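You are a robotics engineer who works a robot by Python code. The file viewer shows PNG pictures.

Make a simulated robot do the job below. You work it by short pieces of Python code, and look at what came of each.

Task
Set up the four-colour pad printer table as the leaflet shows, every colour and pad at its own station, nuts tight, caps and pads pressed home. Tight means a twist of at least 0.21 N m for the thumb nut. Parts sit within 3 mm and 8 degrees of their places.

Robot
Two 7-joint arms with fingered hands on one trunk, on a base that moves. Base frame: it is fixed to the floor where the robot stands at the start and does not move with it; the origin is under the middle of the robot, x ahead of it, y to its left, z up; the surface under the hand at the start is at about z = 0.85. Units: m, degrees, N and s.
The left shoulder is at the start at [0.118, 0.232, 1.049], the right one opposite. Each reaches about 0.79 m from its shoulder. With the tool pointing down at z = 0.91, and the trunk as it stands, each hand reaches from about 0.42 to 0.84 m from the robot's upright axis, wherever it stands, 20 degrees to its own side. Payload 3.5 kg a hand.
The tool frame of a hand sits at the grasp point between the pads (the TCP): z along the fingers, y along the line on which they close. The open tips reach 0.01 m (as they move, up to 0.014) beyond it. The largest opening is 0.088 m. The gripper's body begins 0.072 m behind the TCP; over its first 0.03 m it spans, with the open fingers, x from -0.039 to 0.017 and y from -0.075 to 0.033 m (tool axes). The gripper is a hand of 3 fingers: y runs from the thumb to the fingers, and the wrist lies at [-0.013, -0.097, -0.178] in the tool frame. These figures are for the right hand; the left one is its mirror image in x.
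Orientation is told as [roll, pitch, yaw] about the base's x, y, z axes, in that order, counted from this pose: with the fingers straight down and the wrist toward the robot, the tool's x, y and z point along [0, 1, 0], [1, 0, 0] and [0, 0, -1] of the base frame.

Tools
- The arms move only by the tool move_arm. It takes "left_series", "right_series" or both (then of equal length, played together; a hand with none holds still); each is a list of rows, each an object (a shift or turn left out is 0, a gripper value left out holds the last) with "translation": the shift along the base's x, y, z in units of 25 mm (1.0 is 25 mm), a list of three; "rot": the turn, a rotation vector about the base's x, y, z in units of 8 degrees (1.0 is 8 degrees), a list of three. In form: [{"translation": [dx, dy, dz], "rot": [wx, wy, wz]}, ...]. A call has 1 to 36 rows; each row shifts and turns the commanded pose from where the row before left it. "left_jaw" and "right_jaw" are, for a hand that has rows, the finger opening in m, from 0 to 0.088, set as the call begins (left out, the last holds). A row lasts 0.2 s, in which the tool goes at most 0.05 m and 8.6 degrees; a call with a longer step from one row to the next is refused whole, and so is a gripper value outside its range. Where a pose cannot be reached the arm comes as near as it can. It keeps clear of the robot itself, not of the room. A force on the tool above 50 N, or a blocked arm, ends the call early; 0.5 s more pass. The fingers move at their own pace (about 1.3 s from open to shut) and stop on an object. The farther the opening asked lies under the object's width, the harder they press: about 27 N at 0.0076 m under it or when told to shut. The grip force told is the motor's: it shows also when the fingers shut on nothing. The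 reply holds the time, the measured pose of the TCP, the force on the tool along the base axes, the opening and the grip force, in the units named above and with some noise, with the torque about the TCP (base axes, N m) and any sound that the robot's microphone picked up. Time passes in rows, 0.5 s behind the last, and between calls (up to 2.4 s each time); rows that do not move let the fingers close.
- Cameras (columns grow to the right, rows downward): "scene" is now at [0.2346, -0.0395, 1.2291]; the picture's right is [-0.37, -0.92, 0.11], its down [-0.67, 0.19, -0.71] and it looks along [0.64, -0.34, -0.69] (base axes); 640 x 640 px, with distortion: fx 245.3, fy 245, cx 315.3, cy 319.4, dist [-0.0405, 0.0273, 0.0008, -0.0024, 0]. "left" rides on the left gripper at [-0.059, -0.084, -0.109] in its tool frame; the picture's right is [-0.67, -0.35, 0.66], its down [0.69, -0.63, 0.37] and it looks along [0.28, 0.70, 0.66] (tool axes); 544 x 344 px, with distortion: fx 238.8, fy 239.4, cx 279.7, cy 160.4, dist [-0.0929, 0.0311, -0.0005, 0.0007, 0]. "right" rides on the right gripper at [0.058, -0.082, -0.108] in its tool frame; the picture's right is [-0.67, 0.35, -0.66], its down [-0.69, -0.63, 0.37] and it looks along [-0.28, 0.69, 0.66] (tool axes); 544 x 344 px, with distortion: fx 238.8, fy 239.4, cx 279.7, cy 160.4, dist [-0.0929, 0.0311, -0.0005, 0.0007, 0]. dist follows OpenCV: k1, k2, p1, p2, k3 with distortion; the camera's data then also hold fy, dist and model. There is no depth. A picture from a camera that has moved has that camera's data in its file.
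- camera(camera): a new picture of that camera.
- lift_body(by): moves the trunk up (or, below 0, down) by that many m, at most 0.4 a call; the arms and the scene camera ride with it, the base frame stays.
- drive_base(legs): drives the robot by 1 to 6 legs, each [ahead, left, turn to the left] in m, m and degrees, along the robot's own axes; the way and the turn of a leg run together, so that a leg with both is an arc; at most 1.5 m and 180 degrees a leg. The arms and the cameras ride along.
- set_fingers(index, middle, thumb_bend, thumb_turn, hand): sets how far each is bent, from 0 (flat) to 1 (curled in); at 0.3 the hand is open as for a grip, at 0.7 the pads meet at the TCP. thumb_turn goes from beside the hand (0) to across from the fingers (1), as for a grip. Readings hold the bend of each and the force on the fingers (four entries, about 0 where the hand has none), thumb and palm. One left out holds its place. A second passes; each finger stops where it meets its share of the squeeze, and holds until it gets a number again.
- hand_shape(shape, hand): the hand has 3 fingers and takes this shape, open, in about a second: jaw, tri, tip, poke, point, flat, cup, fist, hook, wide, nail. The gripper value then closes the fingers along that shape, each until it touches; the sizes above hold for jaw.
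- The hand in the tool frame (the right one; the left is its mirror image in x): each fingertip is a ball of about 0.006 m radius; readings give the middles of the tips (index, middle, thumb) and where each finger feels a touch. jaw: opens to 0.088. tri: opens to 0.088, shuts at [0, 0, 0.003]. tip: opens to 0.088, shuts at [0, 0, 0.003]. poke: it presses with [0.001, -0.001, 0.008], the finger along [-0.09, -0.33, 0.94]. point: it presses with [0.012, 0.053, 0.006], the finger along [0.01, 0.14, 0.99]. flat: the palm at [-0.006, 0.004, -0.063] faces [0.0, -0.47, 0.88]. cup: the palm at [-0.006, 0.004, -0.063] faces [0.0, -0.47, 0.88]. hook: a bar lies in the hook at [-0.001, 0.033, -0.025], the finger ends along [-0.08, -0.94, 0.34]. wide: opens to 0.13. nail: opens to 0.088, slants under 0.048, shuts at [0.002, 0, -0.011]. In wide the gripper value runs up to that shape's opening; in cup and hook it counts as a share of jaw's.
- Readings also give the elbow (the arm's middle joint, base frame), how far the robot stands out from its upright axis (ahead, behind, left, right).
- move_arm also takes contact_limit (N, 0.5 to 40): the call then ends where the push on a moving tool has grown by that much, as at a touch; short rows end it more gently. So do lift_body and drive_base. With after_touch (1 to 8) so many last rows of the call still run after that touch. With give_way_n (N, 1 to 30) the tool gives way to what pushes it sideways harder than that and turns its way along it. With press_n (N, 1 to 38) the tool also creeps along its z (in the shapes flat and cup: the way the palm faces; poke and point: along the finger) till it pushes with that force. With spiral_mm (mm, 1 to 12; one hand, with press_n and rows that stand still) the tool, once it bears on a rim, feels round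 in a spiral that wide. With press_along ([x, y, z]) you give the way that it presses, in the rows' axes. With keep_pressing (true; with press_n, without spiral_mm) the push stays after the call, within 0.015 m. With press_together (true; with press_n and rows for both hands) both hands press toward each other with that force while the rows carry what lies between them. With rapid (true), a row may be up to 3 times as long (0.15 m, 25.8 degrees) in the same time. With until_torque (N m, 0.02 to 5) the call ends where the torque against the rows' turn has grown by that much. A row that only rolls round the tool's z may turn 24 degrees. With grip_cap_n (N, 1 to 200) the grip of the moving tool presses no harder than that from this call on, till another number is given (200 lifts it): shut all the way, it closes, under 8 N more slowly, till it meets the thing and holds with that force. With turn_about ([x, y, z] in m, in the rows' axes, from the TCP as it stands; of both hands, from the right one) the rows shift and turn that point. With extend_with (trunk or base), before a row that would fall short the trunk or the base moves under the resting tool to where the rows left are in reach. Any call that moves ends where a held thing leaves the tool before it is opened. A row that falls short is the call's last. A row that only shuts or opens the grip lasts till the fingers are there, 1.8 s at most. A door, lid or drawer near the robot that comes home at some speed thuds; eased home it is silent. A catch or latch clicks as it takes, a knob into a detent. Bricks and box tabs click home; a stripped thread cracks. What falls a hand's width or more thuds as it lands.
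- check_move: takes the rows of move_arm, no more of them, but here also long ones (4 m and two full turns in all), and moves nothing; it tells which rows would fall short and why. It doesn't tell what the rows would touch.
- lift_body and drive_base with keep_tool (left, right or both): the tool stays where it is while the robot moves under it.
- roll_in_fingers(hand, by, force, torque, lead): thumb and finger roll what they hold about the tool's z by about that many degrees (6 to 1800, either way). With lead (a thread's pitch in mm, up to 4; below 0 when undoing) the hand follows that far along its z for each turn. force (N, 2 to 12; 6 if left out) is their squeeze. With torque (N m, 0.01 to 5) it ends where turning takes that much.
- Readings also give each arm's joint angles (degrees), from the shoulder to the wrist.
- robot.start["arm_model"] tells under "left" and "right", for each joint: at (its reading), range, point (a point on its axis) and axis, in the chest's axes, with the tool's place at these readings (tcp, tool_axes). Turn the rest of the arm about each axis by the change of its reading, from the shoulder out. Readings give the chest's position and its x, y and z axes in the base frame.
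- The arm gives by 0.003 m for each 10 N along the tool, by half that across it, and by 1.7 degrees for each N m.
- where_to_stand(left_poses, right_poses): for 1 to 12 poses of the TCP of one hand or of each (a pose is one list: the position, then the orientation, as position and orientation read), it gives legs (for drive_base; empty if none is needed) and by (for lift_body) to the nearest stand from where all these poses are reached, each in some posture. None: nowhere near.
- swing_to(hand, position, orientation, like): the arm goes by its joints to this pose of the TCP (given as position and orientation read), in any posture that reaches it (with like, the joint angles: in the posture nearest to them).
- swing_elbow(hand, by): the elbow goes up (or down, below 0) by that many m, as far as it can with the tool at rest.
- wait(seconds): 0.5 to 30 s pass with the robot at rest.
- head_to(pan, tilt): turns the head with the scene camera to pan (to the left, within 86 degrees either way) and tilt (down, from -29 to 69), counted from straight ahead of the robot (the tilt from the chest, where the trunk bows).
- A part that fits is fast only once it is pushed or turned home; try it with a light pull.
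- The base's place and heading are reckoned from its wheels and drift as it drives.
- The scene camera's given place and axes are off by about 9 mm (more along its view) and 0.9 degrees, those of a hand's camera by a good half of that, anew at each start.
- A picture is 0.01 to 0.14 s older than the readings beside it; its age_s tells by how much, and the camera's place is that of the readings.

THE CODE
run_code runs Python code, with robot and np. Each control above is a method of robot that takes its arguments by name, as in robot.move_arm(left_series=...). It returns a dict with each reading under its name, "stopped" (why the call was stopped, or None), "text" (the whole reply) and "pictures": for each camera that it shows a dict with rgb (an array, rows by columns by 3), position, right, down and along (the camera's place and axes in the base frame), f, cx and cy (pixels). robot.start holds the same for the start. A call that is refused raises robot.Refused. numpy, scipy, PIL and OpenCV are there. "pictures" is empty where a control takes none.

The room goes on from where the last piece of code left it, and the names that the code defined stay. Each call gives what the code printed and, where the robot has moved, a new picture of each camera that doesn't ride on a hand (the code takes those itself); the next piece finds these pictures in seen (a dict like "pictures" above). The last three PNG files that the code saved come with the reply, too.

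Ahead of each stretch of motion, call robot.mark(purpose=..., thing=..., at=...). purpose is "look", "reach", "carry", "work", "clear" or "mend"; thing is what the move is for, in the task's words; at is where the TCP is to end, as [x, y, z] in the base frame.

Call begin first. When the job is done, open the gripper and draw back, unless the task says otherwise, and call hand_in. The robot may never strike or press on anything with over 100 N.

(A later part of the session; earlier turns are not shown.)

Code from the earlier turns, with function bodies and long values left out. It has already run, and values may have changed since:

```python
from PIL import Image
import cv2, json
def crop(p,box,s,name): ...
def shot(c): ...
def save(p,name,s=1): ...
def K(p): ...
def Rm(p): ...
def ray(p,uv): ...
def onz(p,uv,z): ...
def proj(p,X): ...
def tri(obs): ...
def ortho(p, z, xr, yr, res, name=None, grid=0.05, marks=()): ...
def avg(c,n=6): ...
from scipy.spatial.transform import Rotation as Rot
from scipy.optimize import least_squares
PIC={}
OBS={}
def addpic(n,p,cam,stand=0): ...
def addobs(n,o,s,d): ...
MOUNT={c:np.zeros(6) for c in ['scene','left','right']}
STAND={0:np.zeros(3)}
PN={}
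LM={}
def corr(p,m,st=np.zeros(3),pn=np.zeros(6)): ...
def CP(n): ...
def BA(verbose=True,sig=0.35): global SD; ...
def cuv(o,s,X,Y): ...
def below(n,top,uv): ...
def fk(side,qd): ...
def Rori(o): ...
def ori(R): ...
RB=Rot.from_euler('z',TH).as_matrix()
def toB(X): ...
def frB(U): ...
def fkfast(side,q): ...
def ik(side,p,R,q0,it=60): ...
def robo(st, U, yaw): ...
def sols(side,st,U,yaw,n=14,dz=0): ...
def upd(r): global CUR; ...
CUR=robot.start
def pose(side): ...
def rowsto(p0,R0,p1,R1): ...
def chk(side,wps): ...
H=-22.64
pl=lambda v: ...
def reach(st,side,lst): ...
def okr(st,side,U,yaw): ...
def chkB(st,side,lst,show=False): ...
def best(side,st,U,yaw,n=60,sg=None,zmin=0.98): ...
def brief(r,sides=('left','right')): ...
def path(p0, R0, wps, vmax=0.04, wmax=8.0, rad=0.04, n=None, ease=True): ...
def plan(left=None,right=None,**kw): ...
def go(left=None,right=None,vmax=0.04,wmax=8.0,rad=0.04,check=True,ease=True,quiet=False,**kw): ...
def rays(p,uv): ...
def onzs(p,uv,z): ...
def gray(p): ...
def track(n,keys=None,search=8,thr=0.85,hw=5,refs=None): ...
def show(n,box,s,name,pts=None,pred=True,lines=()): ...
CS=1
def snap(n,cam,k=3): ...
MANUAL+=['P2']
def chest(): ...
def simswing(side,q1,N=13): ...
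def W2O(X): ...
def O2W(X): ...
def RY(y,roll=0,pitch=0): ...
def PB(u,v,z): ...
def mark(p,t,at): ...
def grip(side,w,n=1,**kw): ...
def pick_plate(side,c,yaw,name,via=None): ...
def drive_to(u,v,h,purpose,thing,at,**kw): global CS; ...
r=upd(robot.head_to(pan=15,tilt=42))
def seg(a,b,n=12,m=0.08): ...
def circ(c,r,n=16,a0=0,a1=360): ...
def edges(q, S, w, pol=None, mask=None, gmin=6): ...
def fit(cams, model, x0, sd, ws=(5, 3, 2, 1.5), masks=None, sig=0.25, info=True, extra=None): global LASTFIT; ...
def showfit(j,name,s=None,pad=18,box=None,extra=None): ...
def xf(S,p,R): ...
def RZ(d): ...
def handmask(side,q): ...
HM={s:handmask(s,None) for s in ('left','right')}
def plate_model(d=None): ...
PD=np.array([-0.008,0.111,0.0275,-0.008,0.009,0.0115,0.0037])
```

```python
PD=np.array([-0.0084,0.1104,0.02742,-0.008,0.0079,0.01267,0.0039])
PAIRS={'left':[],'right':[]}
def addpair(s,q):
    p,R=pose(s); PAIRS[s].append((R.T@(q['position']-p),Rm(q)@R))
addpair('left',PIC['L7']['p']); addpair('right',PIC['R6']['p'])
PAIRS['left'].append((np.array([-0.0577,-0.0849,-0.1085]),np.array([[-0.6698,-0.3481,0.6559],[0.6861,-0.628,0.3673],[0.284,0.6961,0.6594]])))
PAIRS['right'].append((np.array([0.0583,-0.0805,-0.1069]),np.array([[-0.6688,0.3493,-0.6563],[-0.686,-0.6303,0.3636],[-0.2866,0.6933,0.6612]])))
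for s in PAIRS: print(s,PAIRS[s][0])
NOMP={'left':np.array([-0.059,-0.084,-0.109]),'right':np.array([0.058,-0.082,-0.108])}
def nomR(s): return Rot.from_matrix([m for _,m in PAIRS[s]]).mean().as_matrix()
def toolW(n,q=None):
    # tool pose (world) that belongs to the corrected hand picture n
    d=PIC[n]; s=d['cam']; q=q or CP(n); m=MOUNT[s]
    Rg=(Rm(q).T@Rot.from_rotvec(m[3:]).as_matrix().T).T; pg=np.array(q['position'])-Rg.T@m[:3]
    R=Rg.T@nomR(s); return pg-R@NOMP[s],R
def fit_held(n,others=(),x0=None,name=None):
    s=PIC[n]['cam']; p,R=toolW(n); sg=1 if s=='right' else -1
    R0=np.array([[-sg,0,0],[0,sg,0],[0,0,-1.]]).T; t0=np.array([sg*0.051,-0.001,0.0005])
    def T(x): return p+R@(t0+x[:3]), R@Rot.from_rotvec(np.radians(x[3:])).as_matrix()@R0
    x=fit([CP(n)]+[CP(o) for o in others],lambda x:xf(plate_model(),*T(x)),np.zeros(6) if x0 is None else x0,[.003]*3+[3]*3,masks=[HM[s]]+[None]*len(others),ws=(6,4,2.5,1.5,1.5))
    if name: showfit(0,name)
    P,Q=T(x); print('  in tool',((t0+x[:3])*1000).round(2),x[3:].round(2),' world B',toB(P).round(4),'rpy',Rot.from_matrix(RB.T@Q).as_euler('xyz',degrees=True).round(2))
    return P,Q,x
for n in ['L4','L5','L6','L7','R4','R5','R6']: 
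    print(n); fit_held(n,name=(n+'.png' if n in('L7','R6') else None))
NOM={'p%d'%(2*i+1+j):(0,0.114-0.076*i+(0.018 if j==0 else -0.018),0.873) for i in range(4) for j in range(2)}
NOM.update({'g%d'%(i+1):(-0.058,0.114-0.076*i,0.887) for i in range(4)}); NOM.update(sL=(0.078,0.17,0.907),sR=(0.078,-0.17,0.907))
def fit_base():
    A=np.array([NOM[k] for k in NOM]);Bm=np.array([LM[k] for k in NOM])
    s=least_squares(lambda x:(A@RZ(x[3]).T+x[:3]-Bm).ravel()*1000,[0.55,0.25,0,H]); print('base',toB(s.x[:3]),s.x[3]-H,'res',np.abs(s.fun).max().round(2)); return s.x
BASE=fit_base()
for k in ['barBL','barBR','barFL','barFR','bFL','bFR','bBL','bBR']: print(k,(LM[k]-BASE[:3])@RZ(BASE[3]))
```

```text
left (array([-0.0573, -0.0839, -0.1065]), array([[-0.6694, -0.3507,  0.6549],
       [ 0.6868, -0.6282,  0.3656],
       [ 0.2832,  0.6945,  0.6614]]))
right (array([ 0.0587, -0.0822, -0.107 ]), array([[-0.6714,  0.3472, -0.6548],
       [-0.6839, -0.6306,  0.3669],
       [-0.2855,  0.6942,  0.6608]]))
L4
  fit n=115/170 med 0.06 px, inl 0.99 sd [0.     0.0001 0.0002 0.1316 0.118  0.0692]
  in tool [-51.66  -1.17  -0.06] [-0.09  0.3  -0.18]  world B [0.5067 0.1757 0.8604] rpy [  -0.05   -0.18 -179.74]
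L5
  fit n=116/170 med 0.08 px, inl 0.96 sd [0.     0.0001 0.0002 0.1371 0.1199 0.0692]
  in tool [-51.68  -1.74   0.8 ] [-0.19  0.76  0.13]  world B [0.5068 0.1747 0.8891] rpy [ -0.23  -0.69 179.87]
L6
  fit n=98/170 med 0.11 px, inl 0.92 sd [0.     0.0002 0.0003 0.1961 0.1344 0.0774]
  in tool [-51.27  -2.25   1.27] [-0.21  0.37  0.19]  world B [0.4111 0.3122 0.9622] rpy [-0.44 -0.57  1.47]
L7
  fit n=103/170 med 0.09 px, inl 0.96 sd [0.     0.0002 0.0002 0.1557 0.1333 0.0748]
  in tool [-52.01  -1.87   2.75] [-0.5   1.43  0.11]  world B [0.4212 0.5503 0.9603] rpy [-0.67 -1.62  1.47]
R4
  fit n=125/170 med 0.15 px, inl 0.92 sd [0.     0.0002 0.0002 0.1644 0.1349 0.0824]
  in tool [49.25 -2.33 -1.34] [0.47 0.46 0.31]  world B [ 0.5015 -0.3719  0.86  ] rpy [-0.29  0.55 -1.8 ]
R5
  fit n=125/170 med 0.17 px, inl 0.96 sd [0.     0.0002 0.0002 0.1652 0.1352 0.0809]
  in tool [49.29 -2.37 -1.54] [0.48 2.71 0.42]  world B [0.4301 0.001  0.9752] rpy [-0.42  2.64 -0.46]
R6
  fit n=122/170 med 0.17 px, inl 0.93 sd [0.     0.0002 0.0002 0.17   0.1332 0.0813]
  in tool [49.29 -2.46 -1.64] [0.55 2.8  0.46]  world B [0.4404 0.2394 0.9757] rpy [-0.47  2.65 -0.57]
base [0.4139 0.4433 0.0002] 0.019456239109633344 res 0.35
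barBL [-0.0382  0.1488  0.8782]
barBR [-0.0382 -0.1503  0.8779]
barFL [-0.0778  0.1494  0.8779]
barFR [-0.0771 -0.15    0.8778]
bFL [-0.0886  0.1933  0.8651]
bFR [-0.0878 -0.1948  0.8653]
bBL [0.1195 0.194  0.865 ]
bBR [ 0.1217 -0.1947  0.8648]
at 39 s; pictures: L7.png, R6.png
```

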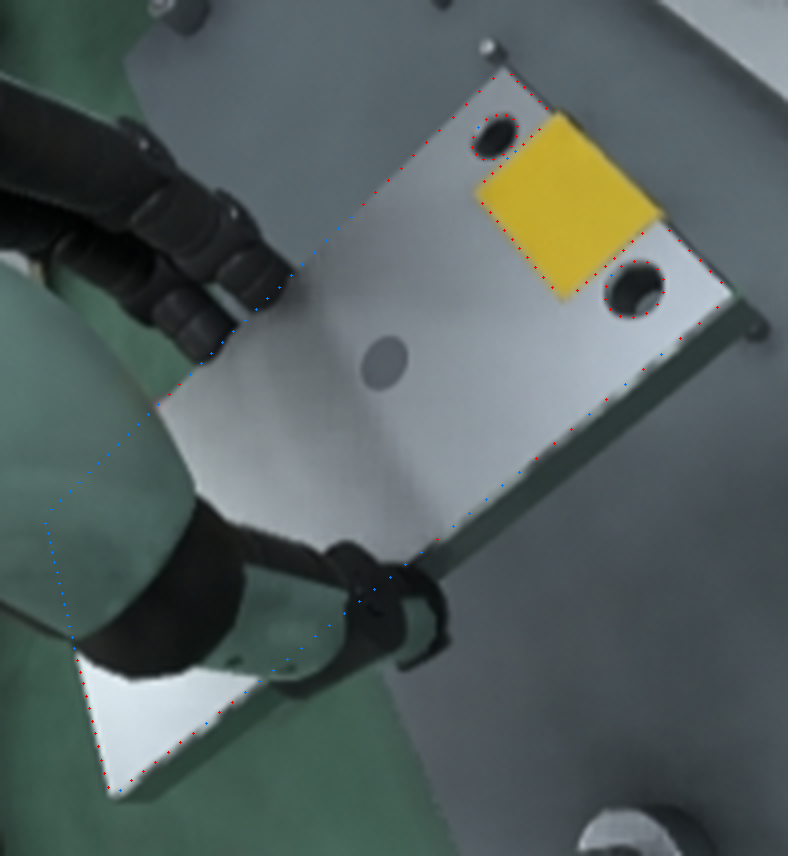

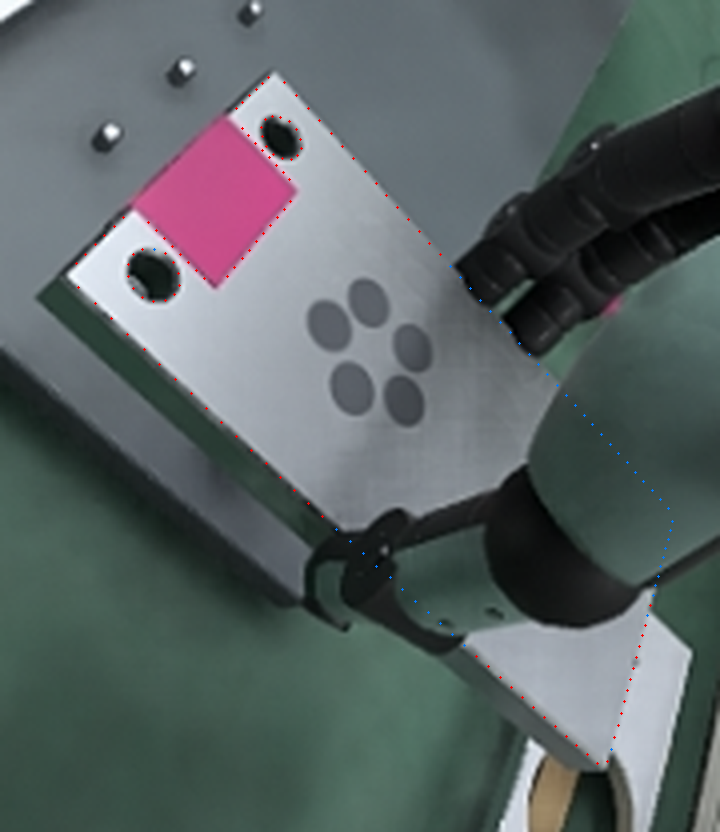

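```python
def BW(x,y,z): return RZ(BASE[3])@np.array([x,y,z])+np.r_[BASE[:2],0]
def STN(i): return 0.114-0.076*(i-1)
def delta_to(n,P,Q,Pd,Qd):
    # TCP shift and turn (odometry axes) that take held pose (P,Q) to (Pd,Qd)
    p,R=toolW(n); dR=Qd@Q.T; dp=Pd+dR@(p-P)-p; Z=RZ(-np.degrees(STAND[CS][2]))
    return Z@dp, Z@dR@Z.T
def relgo(side,wps,**kw):
    p,R=pose(side); return go(**{side:[(p+np.array(d),None if dR is None else dR@R) for d,dR in wps]},**kw)
P,Q,xh=fit_held('L7')
dp,dR=delta_to('L7',P,Q,BW(0,STN(1),0.8865),RZ(BASE[3])); print(dp,np.degrees(Rot.from_matrix(dR).as_rotvec()))
mark('carry','yellow plate',W2O(BW(0.051,STN(1),0.876)))
r=relgo('left',[(dp+[0,0,0.03],dR),(dp,dR)],vmax=0.02,rad=0.03)
snap('L8','left'); snap('R7','right'); snap('P5','scene')
P,Q,xh=fit_held('L8')
OBS['L8']=track('L8',keys=[k for k in LM if k[0] in 'pg' or k.startswith('bar')],search=5,refs=['L7'],thr=0.85)
show('L8',(230,0,544,344),4,'a.png',lines=[np.array([LM[k] for k in NOM])])
```

```text
fit n=103/170 med 0.09 px, inl 0.96 sd [0.     0.0002 0.0002 0.1557 0.1333 0.0748]
  in tool [-52.01  -1.87   2.75] [-0.5   1.43  0.11]  world B [0.4212 0.5503 0.9603] rpy [-0.67 -1.62  1.47]
[-0.0046  0.0081 -0.0752] [ 1.2249  1.2472 -1.438 ]
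t 41.0 stopped: None
L pos [0.646, 0.333, 0.8892] B [0.468  0.556  0.8892] ori [-1.3, 0.5, -112.7] F [1.4, 0.9, -5.4] T [-0.03, 0.01, -0.01] w 0.0464 grip 23.2
   q [71.8, 56.9, -29.4, 82.2, 155.2, -129.5, -23.0] elbow [0.4447, 0.5277, 0.9781] ff [14.6, 7.6, 0.1, 0.0, 22.0, 0.0]
  >> left joints allow a turn about the tool's z of: [10.0, -160.0]
  fit n=112/170 med 0.11 px, inl 0.94 sd [0.     0.0002 0.0002 0.136  0.1345 0.0805]
  in tool [-51.78  -0.11   2.7 ] [-0.43  1.35 -1.85]  world B [0.4163 0.5553 0.8892] rpy [ 0.2  -0.17  2.1 ]
at 41 s; pictures: scene, a.png
```

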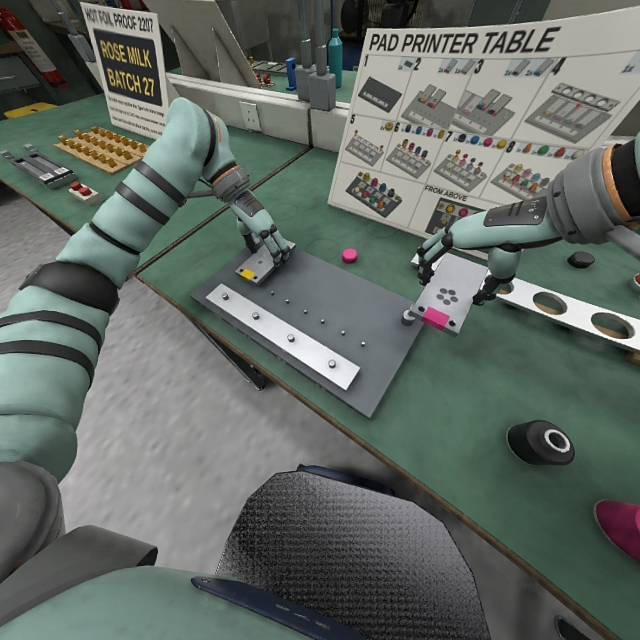

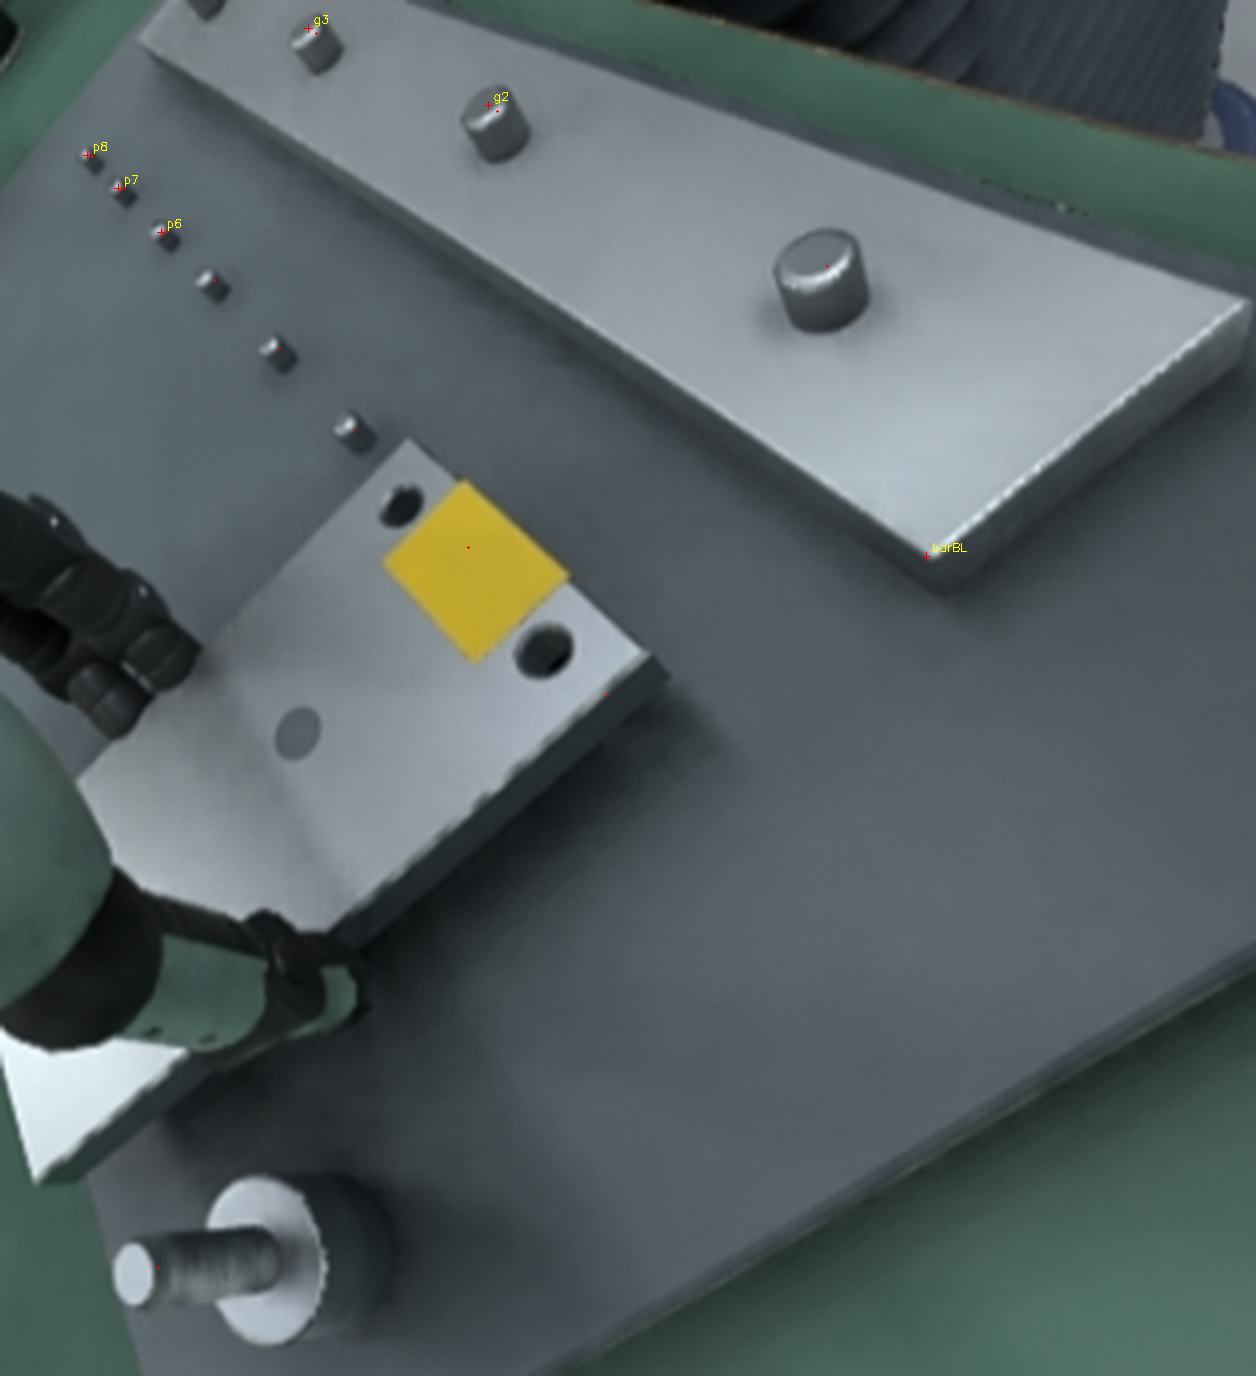

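```python
addobs('L8',(230,0),4,dict(sL=(134,1273),g1=(819,255),g2=(488,106),g3=(309,30),p3=(346,425),p4=(272,347),p5=(206,280),barFL=(1245,301),barBR=(140,40)))
def pnp(n,obs=None,sp=0.004,sr=0.6,sig=0.35):
    d=PIC[n]; obs=obs or OBS[n]; X=np.array([LM[k] for k in obs]); uv=np.array(list(obs.values()))
    f=lambda x:np.r_[((proj(corr(d['p'],MOUNT[d['cam']],STAND[d['stand']],x),X)-uv)/sig).ravel(),x[:3]/sp,x[3:]/np.radians(sr)]
    s=least_squares(f,np.zeros(6),x_scale=1e-3,loss='soft_l1',f_scale=2); PN[n]=s.x
    e=np.linalg.norm(s.fun[:-6].reshape(-1,2),axis=1)*sig; C=np.linalg.inv(s.jac.T@s.jac)
    print(n,'pose corr',(s.x[:3]*1000).round(2),np.degrees(s.x[3:]).round(2),'sd',(np.sqrt(np.diag(C))[:3]*1000).round(2),'rms %.2f'%np.sqrt((e**2).mean()),[(k,round(v,1)) for k,v in zip(obs,e) if v>0.8])
pnp('L8')
P,Q,xh=fit_held('L8')
print(CUR['left_position'],W2O(toolW('L8')[0]))
q=shot('left'); print(q['position'],PIC['L8']['p']['position'],q['age_s'],np.abs(q['rgb'].astype(float)-PIC['L8']['p']['rgb']).mean())
crop(q,(230,0,544,344),4,'a.png')
```

```text
L8 pose corr [-0.21  0.6  -2.55] [-0.04  0.36  0.03] sd [0.5  0.24 0.21] rms 0.90 [('g1', np.float64(1.6)), ('barFL', np.float64(2.5))]
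  fit n=112/170 med 0.11 px, inl 0.94 sd [0.     0.0002 0.0002 0.136  0.1345 0.0805]
  in tool [-51.78  -0.11   2.7 ] [-0.43  1.35 -1.85]  world B [0.4153 0.5554 0.8869] rpy [0.04 0.16 2.12]
[0.646, 0.333, 0.8892] [0.6468 0.3329 0.8882]
[0.6269 0.4306 1.0019] [0.6269 0.4306 1.0019] 0.13 4.398515874373005
at 41 s; pictures: a.png
```

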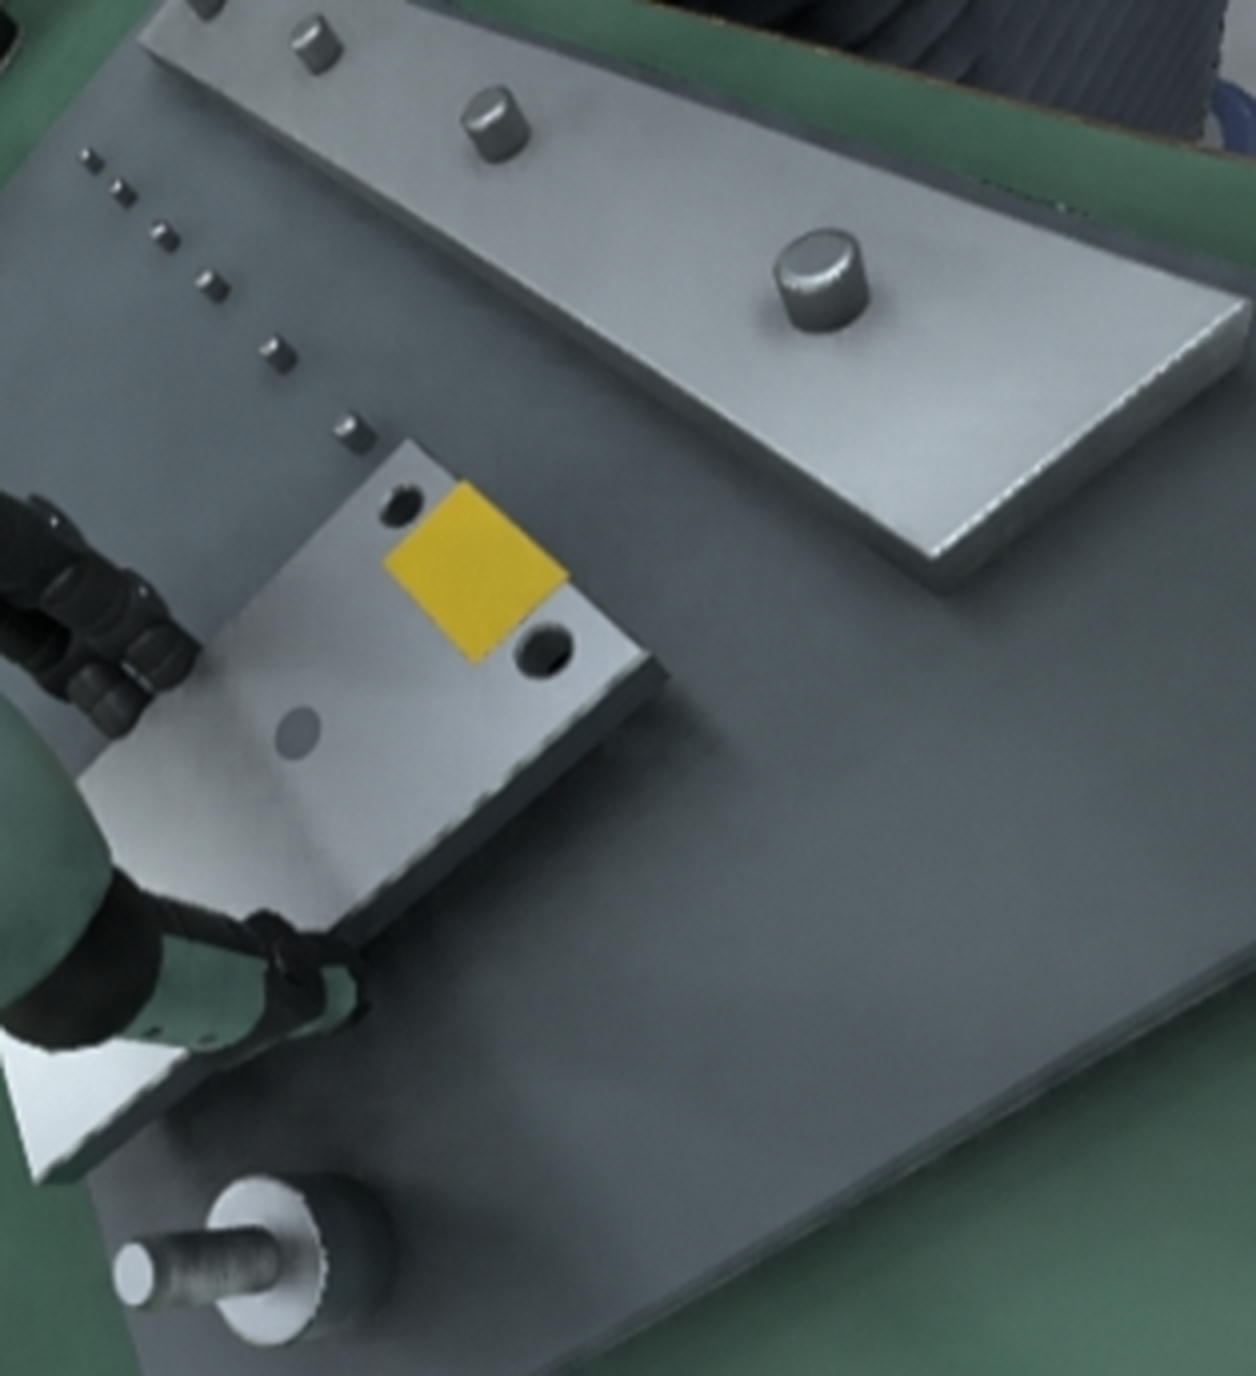

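```python
dp,dR=delta_to('L8',P,Q,BW(0,STN(1),0.8855),RZ(BASE[3])); print(dp,np.degrees(Rot.from_matrix(dR).as_rotvec()))
def rowrel(dp,dR=None): return dict(translation=[float(v) for v in np.array(dp)/0.025],rot=[0,0,0] if dR is None else [float(v) for v in np.degrees(Rot.from_matrix(dR).as_rotvec())/8])
def half(dR,f): return Rot.from_rotvec(Rot.from_matrix(dR).as_rotvec()*f).as_matrix()
def mv(side,rows,**kw):
    r=upd(robot.move_arm(**{side+'_series':rows},**kw)); brief(r,[side]); return r
r=mv('left',[rowrel(dp/2,half(dR,.5))]*2+[rowrel([0,0,-0.0005])]+[rowrel([0,0,-0.0018])]*8,contact_limit=3.5)
snap('L9','left'); snap('P6','scene')
P,Q,xh=fit_held('L9',x0=xh)
show('L9',(230,0,544,344),4,'a.png',lines=[np.array([LM[k] for k in NOM])])
crop(PIC['P6']['p'],(190,200,330,340),8,'b.png')
```

```text
[-0.0013  0.0006 -0.0012] [-0.0958 -0.1363 -2.1047]
t 43.2 stopped: stopped in row 8 (left hand): the force on the tool changed by as much as was asked; the commanded pose now lies on the row's line, as far along as the tool got
L pos [0.6415, 0.3344, 0.8835] B [0.4633 0.5556 0.8835] ori [-1.5, 0.5, -114.7] F [0.5, -0.1, -4.2] T [0.01, 0.01, 0.02] w 0.049 grip 21.8
   q [71.3, 56.7, -29.9, 82.2, 156.0, -130.3, -24.4] elbow [0.4476, 0.5313, 0.9759] ff [13.0, 6.3, 0.0, 0.0, 19.2, 0.1]
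  >> left joints allow a turn about the tool's z of: [10.0, -170.0]
  >> stopped in row 8 (left hand): the force on the tool changed by as much as was asked; the commanded pose now lies on the row's line, as far along as the tool got
  fit n=104/170 med 0.07 px, inl 0.96 sd [0.     0.0001 0.0002 0.1448 0.1237 0.0738]
  in tool [-51.27  -2.15  -0.83] [-0.48 -2.47 -0.03]  world B [0.4134 0.5579 0.8849] rpy [-0.04  3.92 -1.83]
at 43 s; pictures: scene, a.png, b.png
```

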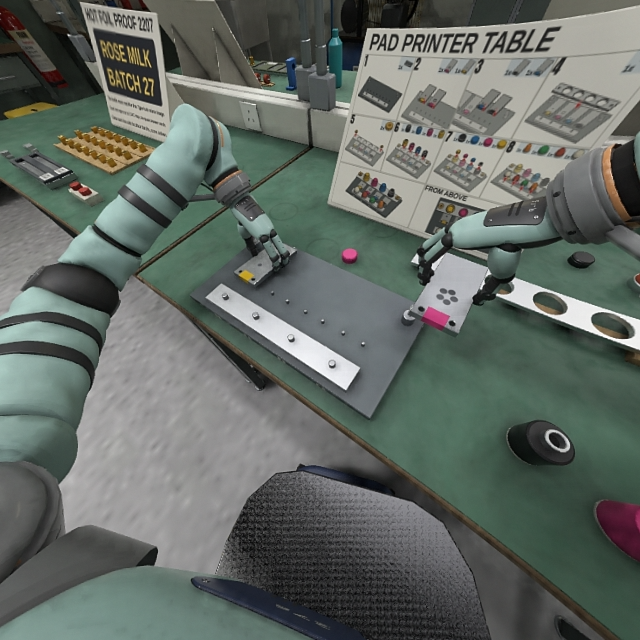

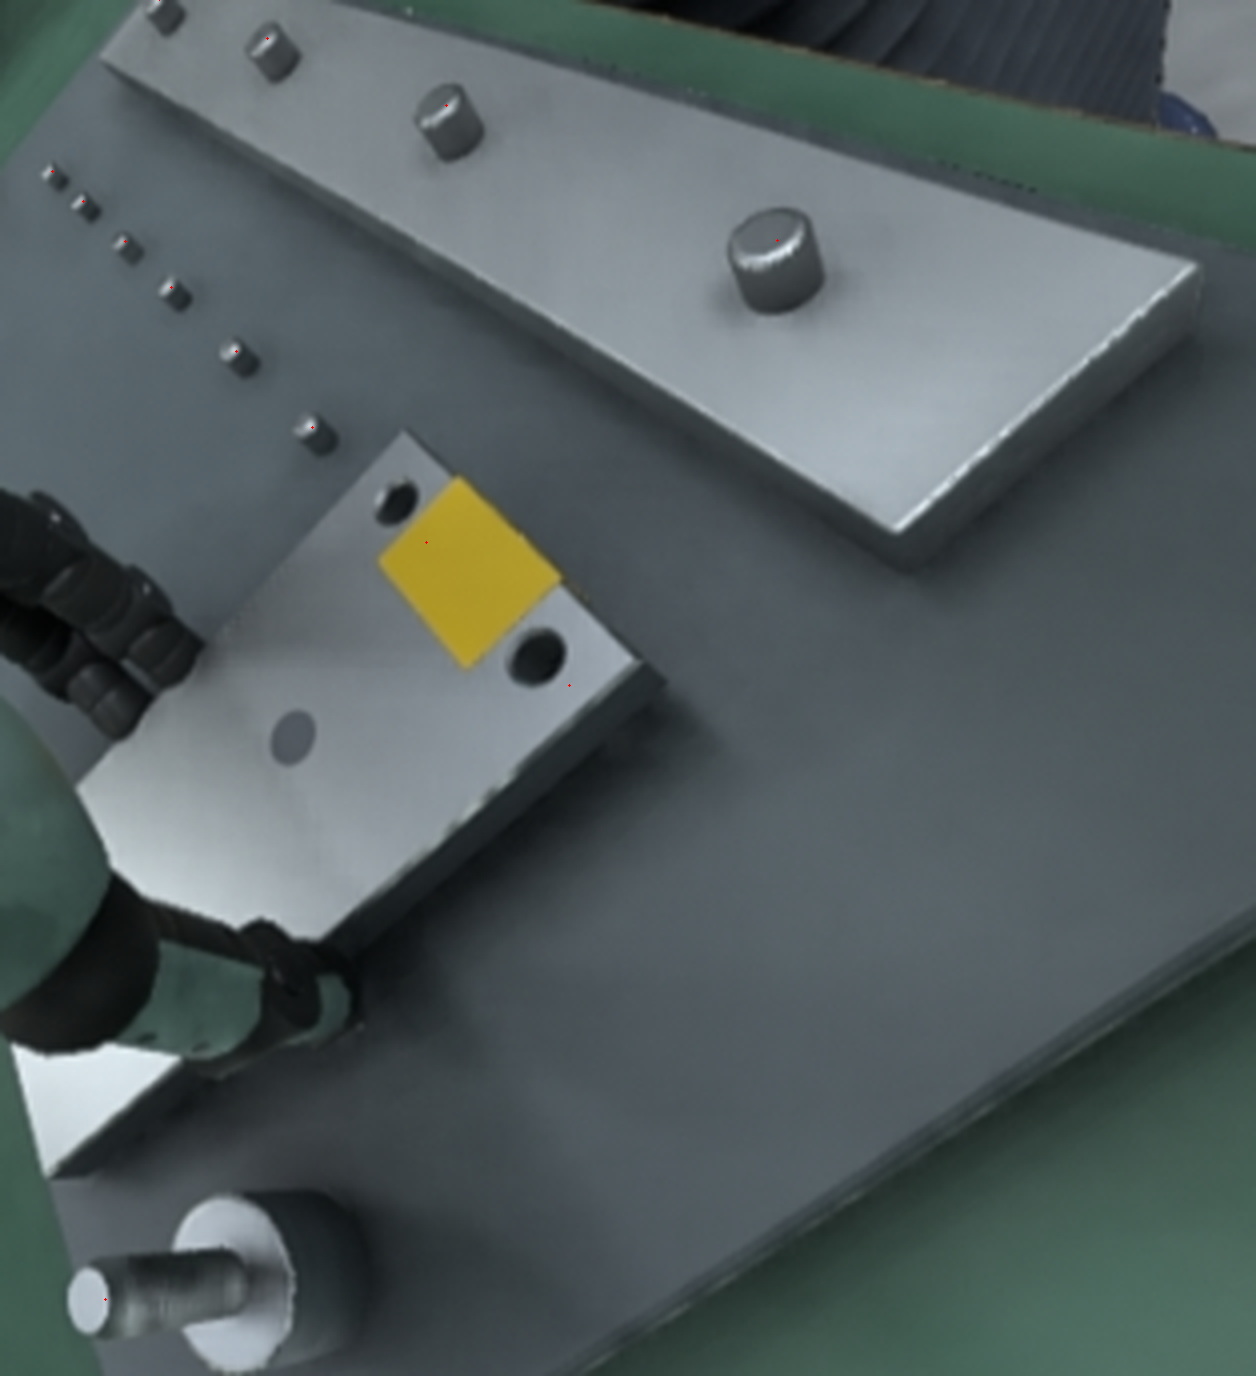

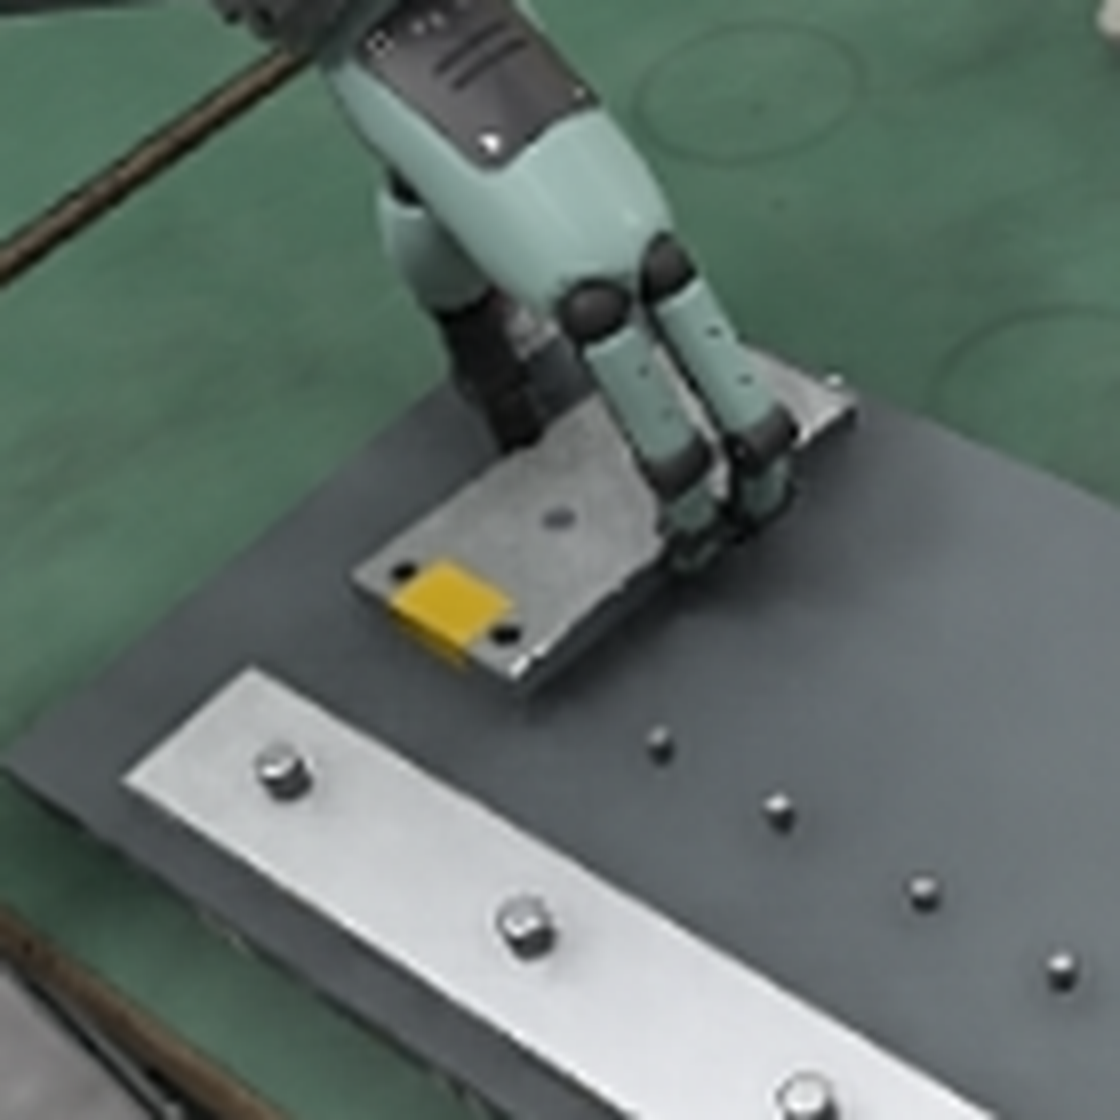

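```python
def cyl(cam,c,r,z0,z1,ns=5,bottom=True,top=None,na=7):
    d=np.array(cam[:2])-c[:2]; D=np.linalg.norm(d); a=np.degrees(np.arctan2(d[1],d[0])); b=np.degrees(np.arccos(min(0.999,r/max(D,1e-6)))); out=[]
    if ns:
        for sg in (1,-1):
            t=np.radians(a+sg*b); e=np.array([c[0]+r*np.cos(t),c[1]+r*np.sin(t)]); out.append(seg((*e,z0),(*e,z1),ns,0.15))
    if bottom: out.append(circ((c[0],c[1],z0),r,na,a-0.75*b,a+0.75*b))
    if top is not None: out.append(circ((c[0],c[1],top[1]),top[0],na,a+180-60,a+180+60))
    return np.vstack(out)
BN=['bx0','bx1','by','zt','en','gx','gr','gz','pr','pz','sx','spr','spz','str','stz','ox0','ox1','oy']
BD=np.array([-0.0778,-0.0382,0.1497,0.878,0.0,-0.058,0.006,0.888,0.003,0.874,0.078,0.0105,0.883,0.004,0.908,-0.0885,0.121,0.1945])
def base_model(cam,d=None,pins=range(1,9),studs=True,pegs=(1,2,3,4),outer=True):
    bx0,bx1,by,zt,en,gx,gr,gz,pr,pz,sx,spr,spz,sr,stz,ox0,ox1,oy=BD if d is None else d; o=[]
    o.append(seg((bx0+(en if cam[0]<bx0 else 0),-by,zt),(bx0+(en if cam[0]<bx0 else 0),by,zt),40,0.02))
    o.append(seg((bx1-(en if cam[0]>bx1 else 0),-by,zt),(bx1-(en if cam[0]>bx1 else 0),by,zt),40,0.02))
    for sg in (1,-1):
        y=sg*(by-(en if sg*cam[1]>by else 0)); o.append(seg((bx0,y,zt),(bx1,y,zt),12))
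    for i in pegs: o.append(cyl(cam,np.array([gx,STN(i)]),gr,zt,gz-0.001,4,True,(gr-0.0006,gz-0.0004)))
    for i in pins: o.append(cyl(cam,np.array(NOM['p%d'%i][:2]),pr,0.865,pz-0.002,2,True,None,4))
    if studs:
        for sg in (1,-1):
            c=np.array([sx,sg*0.17]); o.append(cyl(cam,c,sr,spz+0.006,stz-0.001,5,False,(sr-0.0005,stz-0.0003)))
            a=np.degrees(np.arctan2(cam[1]-c[1],cam[0]-c[0])); o.append(circ((c[0],c[1],spz),spr,16,a-140,a+140)); 
    if outer:
        o+= [seg((ox1,-oy,0.865),(ox1,oy,0.865),30,0.03),seg((ox0,-oy,0.865),(ox1,-oy,0.865),16),seg((ox0,oy,0.865),(ox1,oy,0.865),16)]
    return np.vstack(o)
def toBase(X): return (np.array(X)-np.r_[BASE[:2],0])@RZ(BASE[3])
def polymask(q,pts,grow=3):
    m=np.zeros(q['rgb'].shape[:2],np.uint8); uv=proj(q,pts); uv=uv[np.abs(uv[:,0])<3000]
    if len(uv)>2: cv2.fillConvexPoly(m,cv2.convexHull(uv.round().astype(np.int32)),1)
    return cv2.dilate(m,np.ones((2*grow+1,2*grow+1),np.uint8))>0
PBOX=np.array([(x,y,z) for x in(-0.009,0.111) for y in(-0.028,0.028) for z in(0,-0.01)])
def heldmask(n,P,Q): return HM[PIC[n]['cam']]|polymask(CP(n),PBOX@Q.T+P)
def fitpics(names,masks,free_dims=False,ws=(4,2.5,1.5,1.5),sp=0.002,sr=0.3,mfun=None,**mk):
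    global BD
    mfun=mfun or base_model
    N=len(names); x=np.concatenate([PN.get(n,np.zeros(6)) for n in names]+([BD] if free_dims else []))
    x0=np.concatenate([np.zeros(6*N)]+([BD] if free_dims else [])); sd=np.concatenate([[sp]*3+[np.radians(sr)]*3]*N+([np.full(len(BD),0.0015)] if free_dims else []))
    cam0=[toBase(CP(n)['position']) for n in names]; Rb=RZ(BASE[3]); pb=np.r_[BASE[:2],0]
    def cm(x):
        return [corr(PIC[n]['p'],MOUNT[PIC[n]['cam']],STAND[PIC[n]['stand']],x[6*i:6*i+6]) for i,n in enumerate(names)],[xf(mfun(c,x[6*N:] if free_dims else None,**mk),pb,Rb) for c in cam0]
    for w in ws:
        T=[]
        for q,S,m in zip(*cm(x),masks):
            uv,nr,off,ok=edges(q,S,w,mask=m,gmin=7); T.append((uv+nr*off[:,None],nr,ok))
        def res(y):
            return np.concatenate([(((proj(q,S[:,:3])-t)*nr).sum(1))[ok]/0.3 for q,S,(t,nr,ok) in zip(*cm(x0+y*sd),T)]+[y])
        s=least_squares(res,(x-x0)/sd,loss='cauchy',f_scale=max(1.5,w),max_nfev=12); x=x0+s.x*sd
    C=np.sqrt(np.diag(np.linalg.pinv(s.jac.T@s.jac)))*sd; i0=0
    for i,n in enumerate(names):
        PN[n]=x[6*i:6*i+6]; k=T[i][2].sum(); e=np.abs(s.fun[i0:i0+k])*0.3; i0+=k
        print(n,'corr',(PN[n][:3]*1000).round(2),np.degrees(PN[n][3:]).round(2),'sd',(C[6*i:6*i+3]*1000).round(2),'n',k,'med %.2f'%np.median(e))
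    if free_dims:
        BD=x[6*N:]; print({k:round(v*1000,2) for k,v in zip(BN,BD)})
    global LASTFIT; c,S=cm(x); LASTFIT=dict(T=T,S=S,cams=c)
names=['L3','L6','L7','L8','L9','R6']; masks=[]
for n in names:
    P_,Q_,_=fit_held(n); masks.append(heldmask(n,P_,Q_))
PN['L9']=PN['L8'].copy()*0.7
fitpics(names,masks,free_dims=True)
showfit(4,'a.png',s=4,box=(230,0,544,344)); showfit(5,'b.png',s=4,box=(50,0,350,260))
```

```text
fit n=113/170 med 0.08 px, inl 0.96 sd [0.     0.0002 0.0002 0.1512 0.1292 0.0769]
  in tool [-51.2    0.61  -0.64] [0.03 0.15 0.32]  world B [0.5069 0.178  0.86  ] rpy [ -0.04   0.03 179.71]
  fit n=98/170 med 0.11 px, inl 0.92 sd [0.     0.0002 0.0003 0.1961 0.1344 0.0774]
  in tool [-51.27  -2.25   1.27] [-0.21  0.37  0.19]  world B [0.4111 0.3122 0.9622] rpy [-0.44 -0.57  1.47]
  fit n=103/170 med 0.09 px, inl 0.96 sd [0.     0.0002 0.0002 0.1557 0.1333 0.0748]
  in tool [-52.01  -1.87   2.75] [-0.5   1.43  0.11]  world B [0.4212 0.5503 0.9603] rpy [-0.67 -1.62  1.47]
  fit n=112/170 med 0.11 px, inl 0.94 sd [0.     0.0002 0.0002 0.136  0.1345 0.0805]
  in tool [-51.78  -0.11   2.7 ] [-0.43  1.35 -1.85]  world B [0.4153 0.5554 0.8869] rpy [0.04 0.16 2.12]
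  fit n=104/170 med 0.07 px, inl 0.97 sd [0.     0.0001 0.0002 0.1446 0.1232 0.0736]
  in tool [-51.27  -2.15  -0.82] [-0.47 -2.47 -0.03]  world B [0.4134 0.5579 0.8849] rpy [-0.03  3.92 -1.83]
  fit n=122/170 med 0.17 px, inl 0.93 sd [0.     0.0002 0.0002 0.17   0.1332 0.0813]
  in tool [49.29 -2.46 -1.64] [0.55 2.8  0.46]  world B [0.4404 0.2394 0.9757] rpy [-0.47  2.65 -0.57]
L3 corr [-0.68 -0.51 -1.18] [-0.19 -0.12  0.14] sd [0.32 0.44 0.42] n 220 med 0.19
L6 corr [ 0.97  3.52 -1.47] [-1.02  0.17  0.15] sd [0.49 0.64 0.3 ] n 86 med 0.16
L7 corr [-0.05 -0.22 -1.  ] [-0.02 -0.1   0.02] sd [0.32 0.15 0.2 ] n 303 med 0.13
L8 corr [-0.69  0.74 -3.33] [ 0.    0.01 -0.11] sd [0.2  0.1  0.13] n 273 med 0.14
L9 corr [-0.48  0.99 -1.87] [-0.03 -0.04 -0.03] sd [0.19 0.09 0.14] n 279 med 0.17
R6 corr [ 0.15  0.39 -1.31] [-0.05 -0.06  0.03] sd [0.42 0.22 0.54] n 320 med 0.15
{'bx0': np.float64(-77.41), 'bx1': np.float64(-38.47), 'by': np.float64(149.75), 'zt': np.float64(877.15), 'en': np.float64(-0.29), 'gx': np.float64(-58.16), 'gr': np.float64(4.96), 'gz': np.float64(887.25), 'pr': np.float64(2.42), 'pz': np.float64(873.97), 'sx': np.float64(78.21), 'spr': np.float64(9.7), 'spz': np.float64(882.49), 'str': np.float64(3.86), 'stz': np.float64(906.4), 'ox0': np.float64(-88.49), 'ox1': np.float64(120.84), 'oy': np.float64(195.38)}
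at 43 s; pictures: a.png, b.png
```

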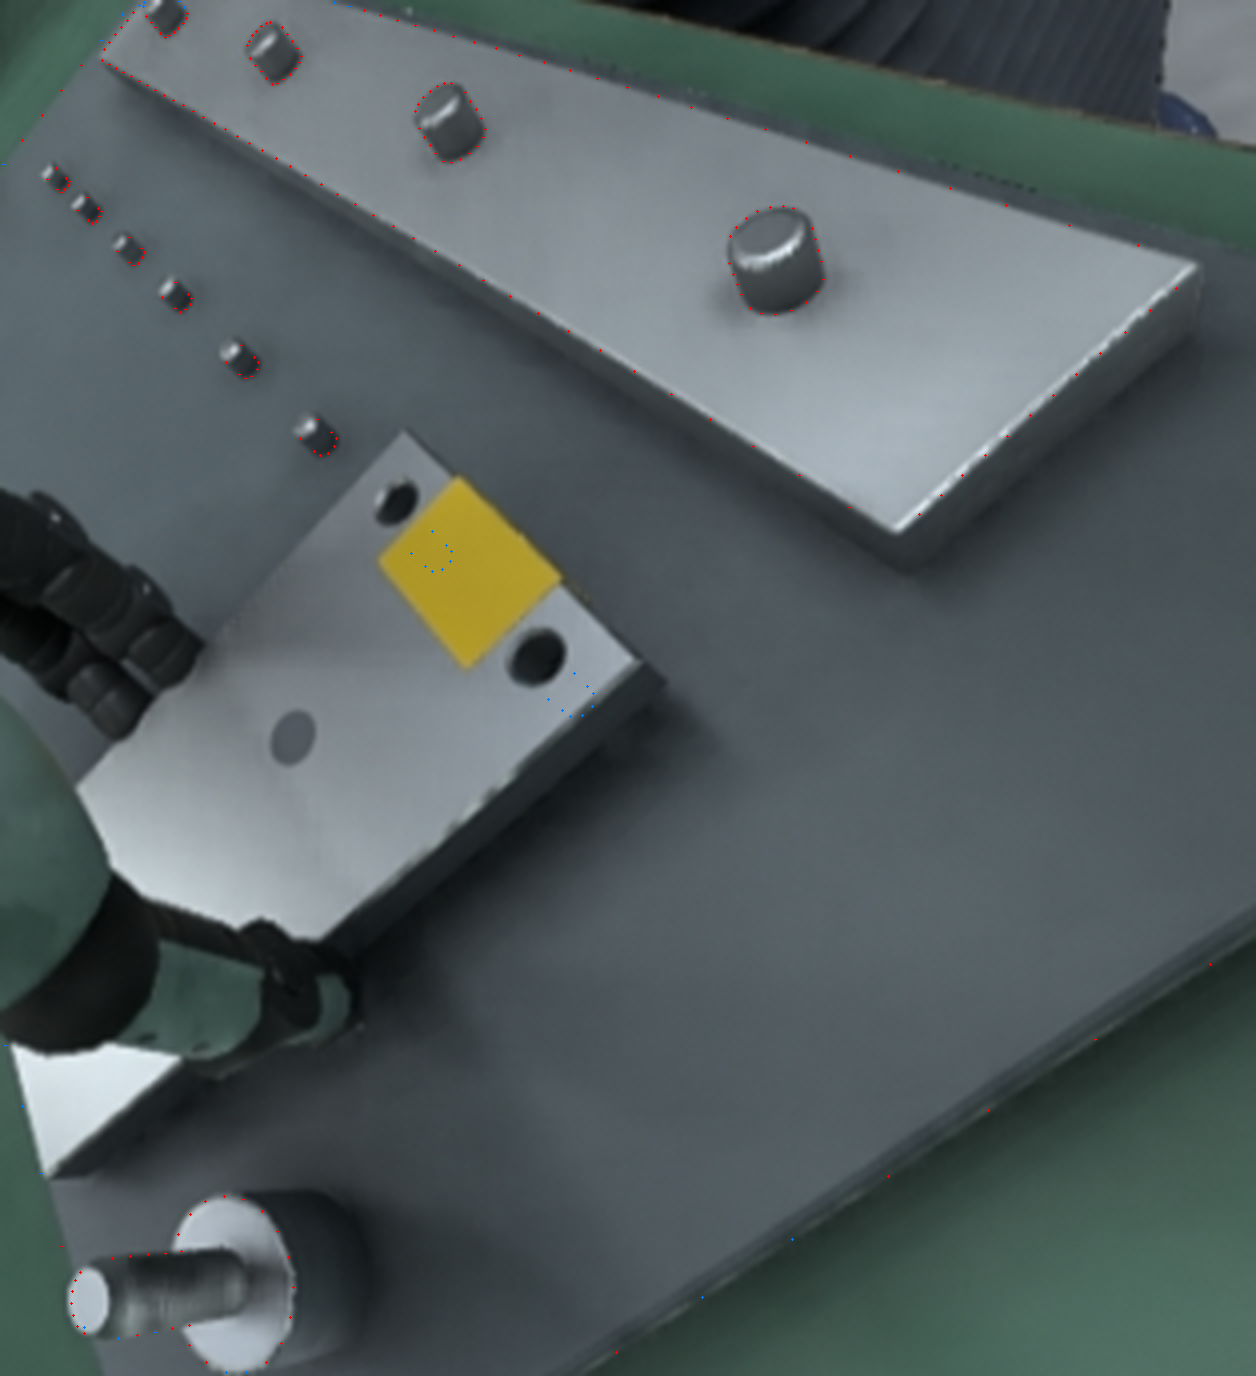

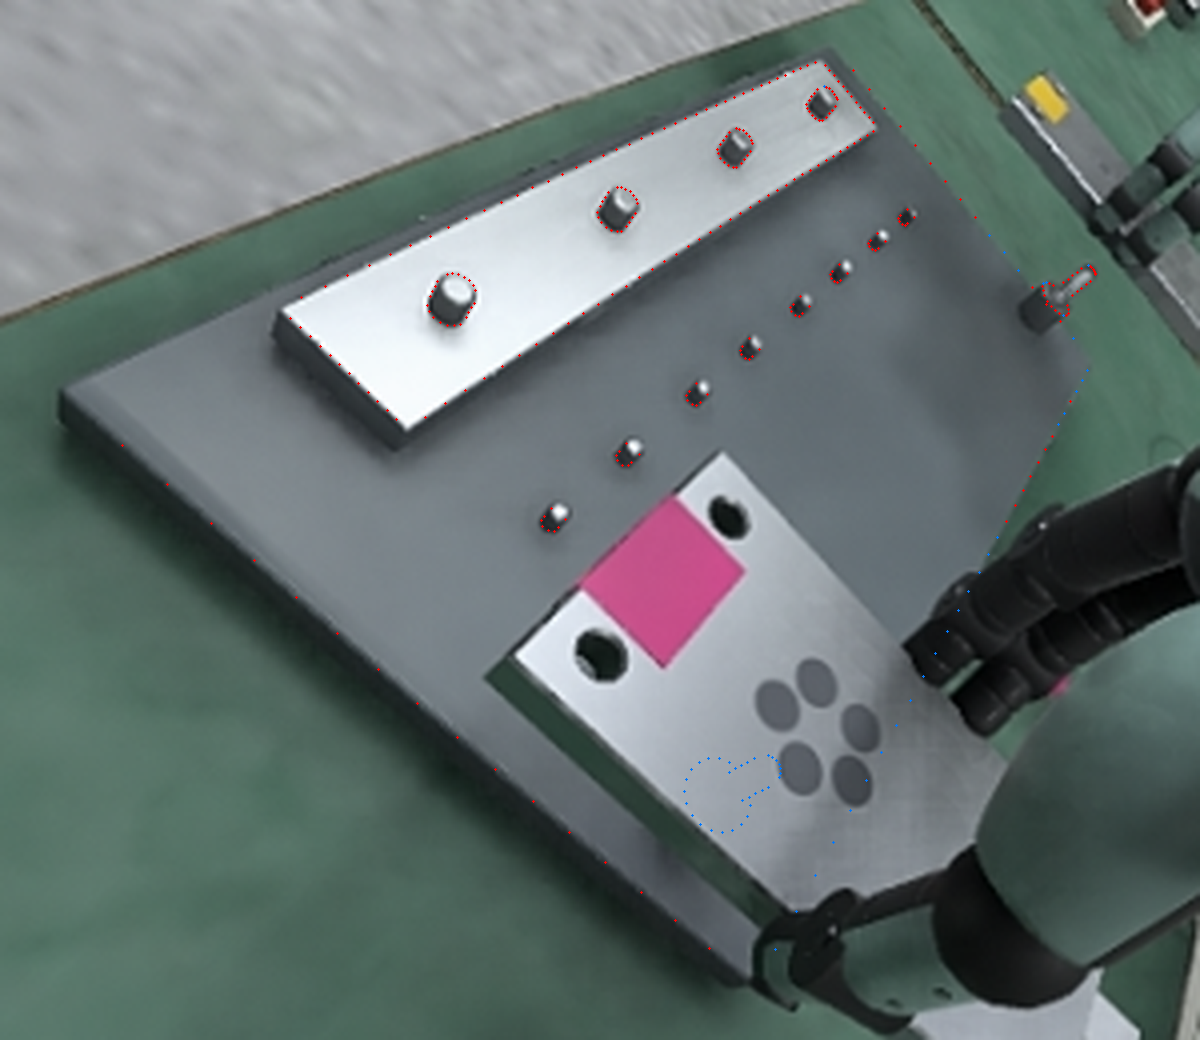

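```python
def holes(P,Q,i):
    for sg in (1,-1):
        h=toBase(P+Q@[0,sg*0.018,-0.01]); print('   hole mouth off pin (mm)',((h-[0,STN(i)+sg*0.018,0.865])*1000).round(2))
for n in ['L8','L9']:
    P,Q,xh=fit_held(n,x0=xh,name='a.png'); holes(P,Q,1)
print(W2O(toolW('L9')[0]),W2O(toolW('L8')[0]))
```

```text
fit n=111/170 med 0.11 px, inl 0.95 sd [0.     0.0002 0.0002 0.1358 0.1325 0.0791]
  in tool [-51.78  -0.12   2.68] [-0.43  1.34 -1.85]  world B [0.4152 0.5557 0.8859] rpy [ 0.2  -0.14  1.99]
   hole mouth off pin (mm) [ 0.74 -1.6  10.93]
   hole mouth off pin (mm) [ 1.97 -1.58 10.8 ]
  fit n=104/170 med 0.06 px, inl 0.97 sd [0.     0.0001 0.0002 0.1438 0.1234 0.0736]
  in tool [-51.27  -2.14  -0.81] [-0.49 -2.46 -0.04]  world B [0.4127 0.5586 0.8831] rpy [-0.06  3.85 -1.85]
   hole mouth off pin (mm) [-1.25  1.3   8.07]
   hole mouth off pin (mm) [-2.42  1.32  8.11]
[0.6435 0.3335 0.881 ] [0.6467 0.3331 0.8874]
at 43 s; pictures: a.png
```

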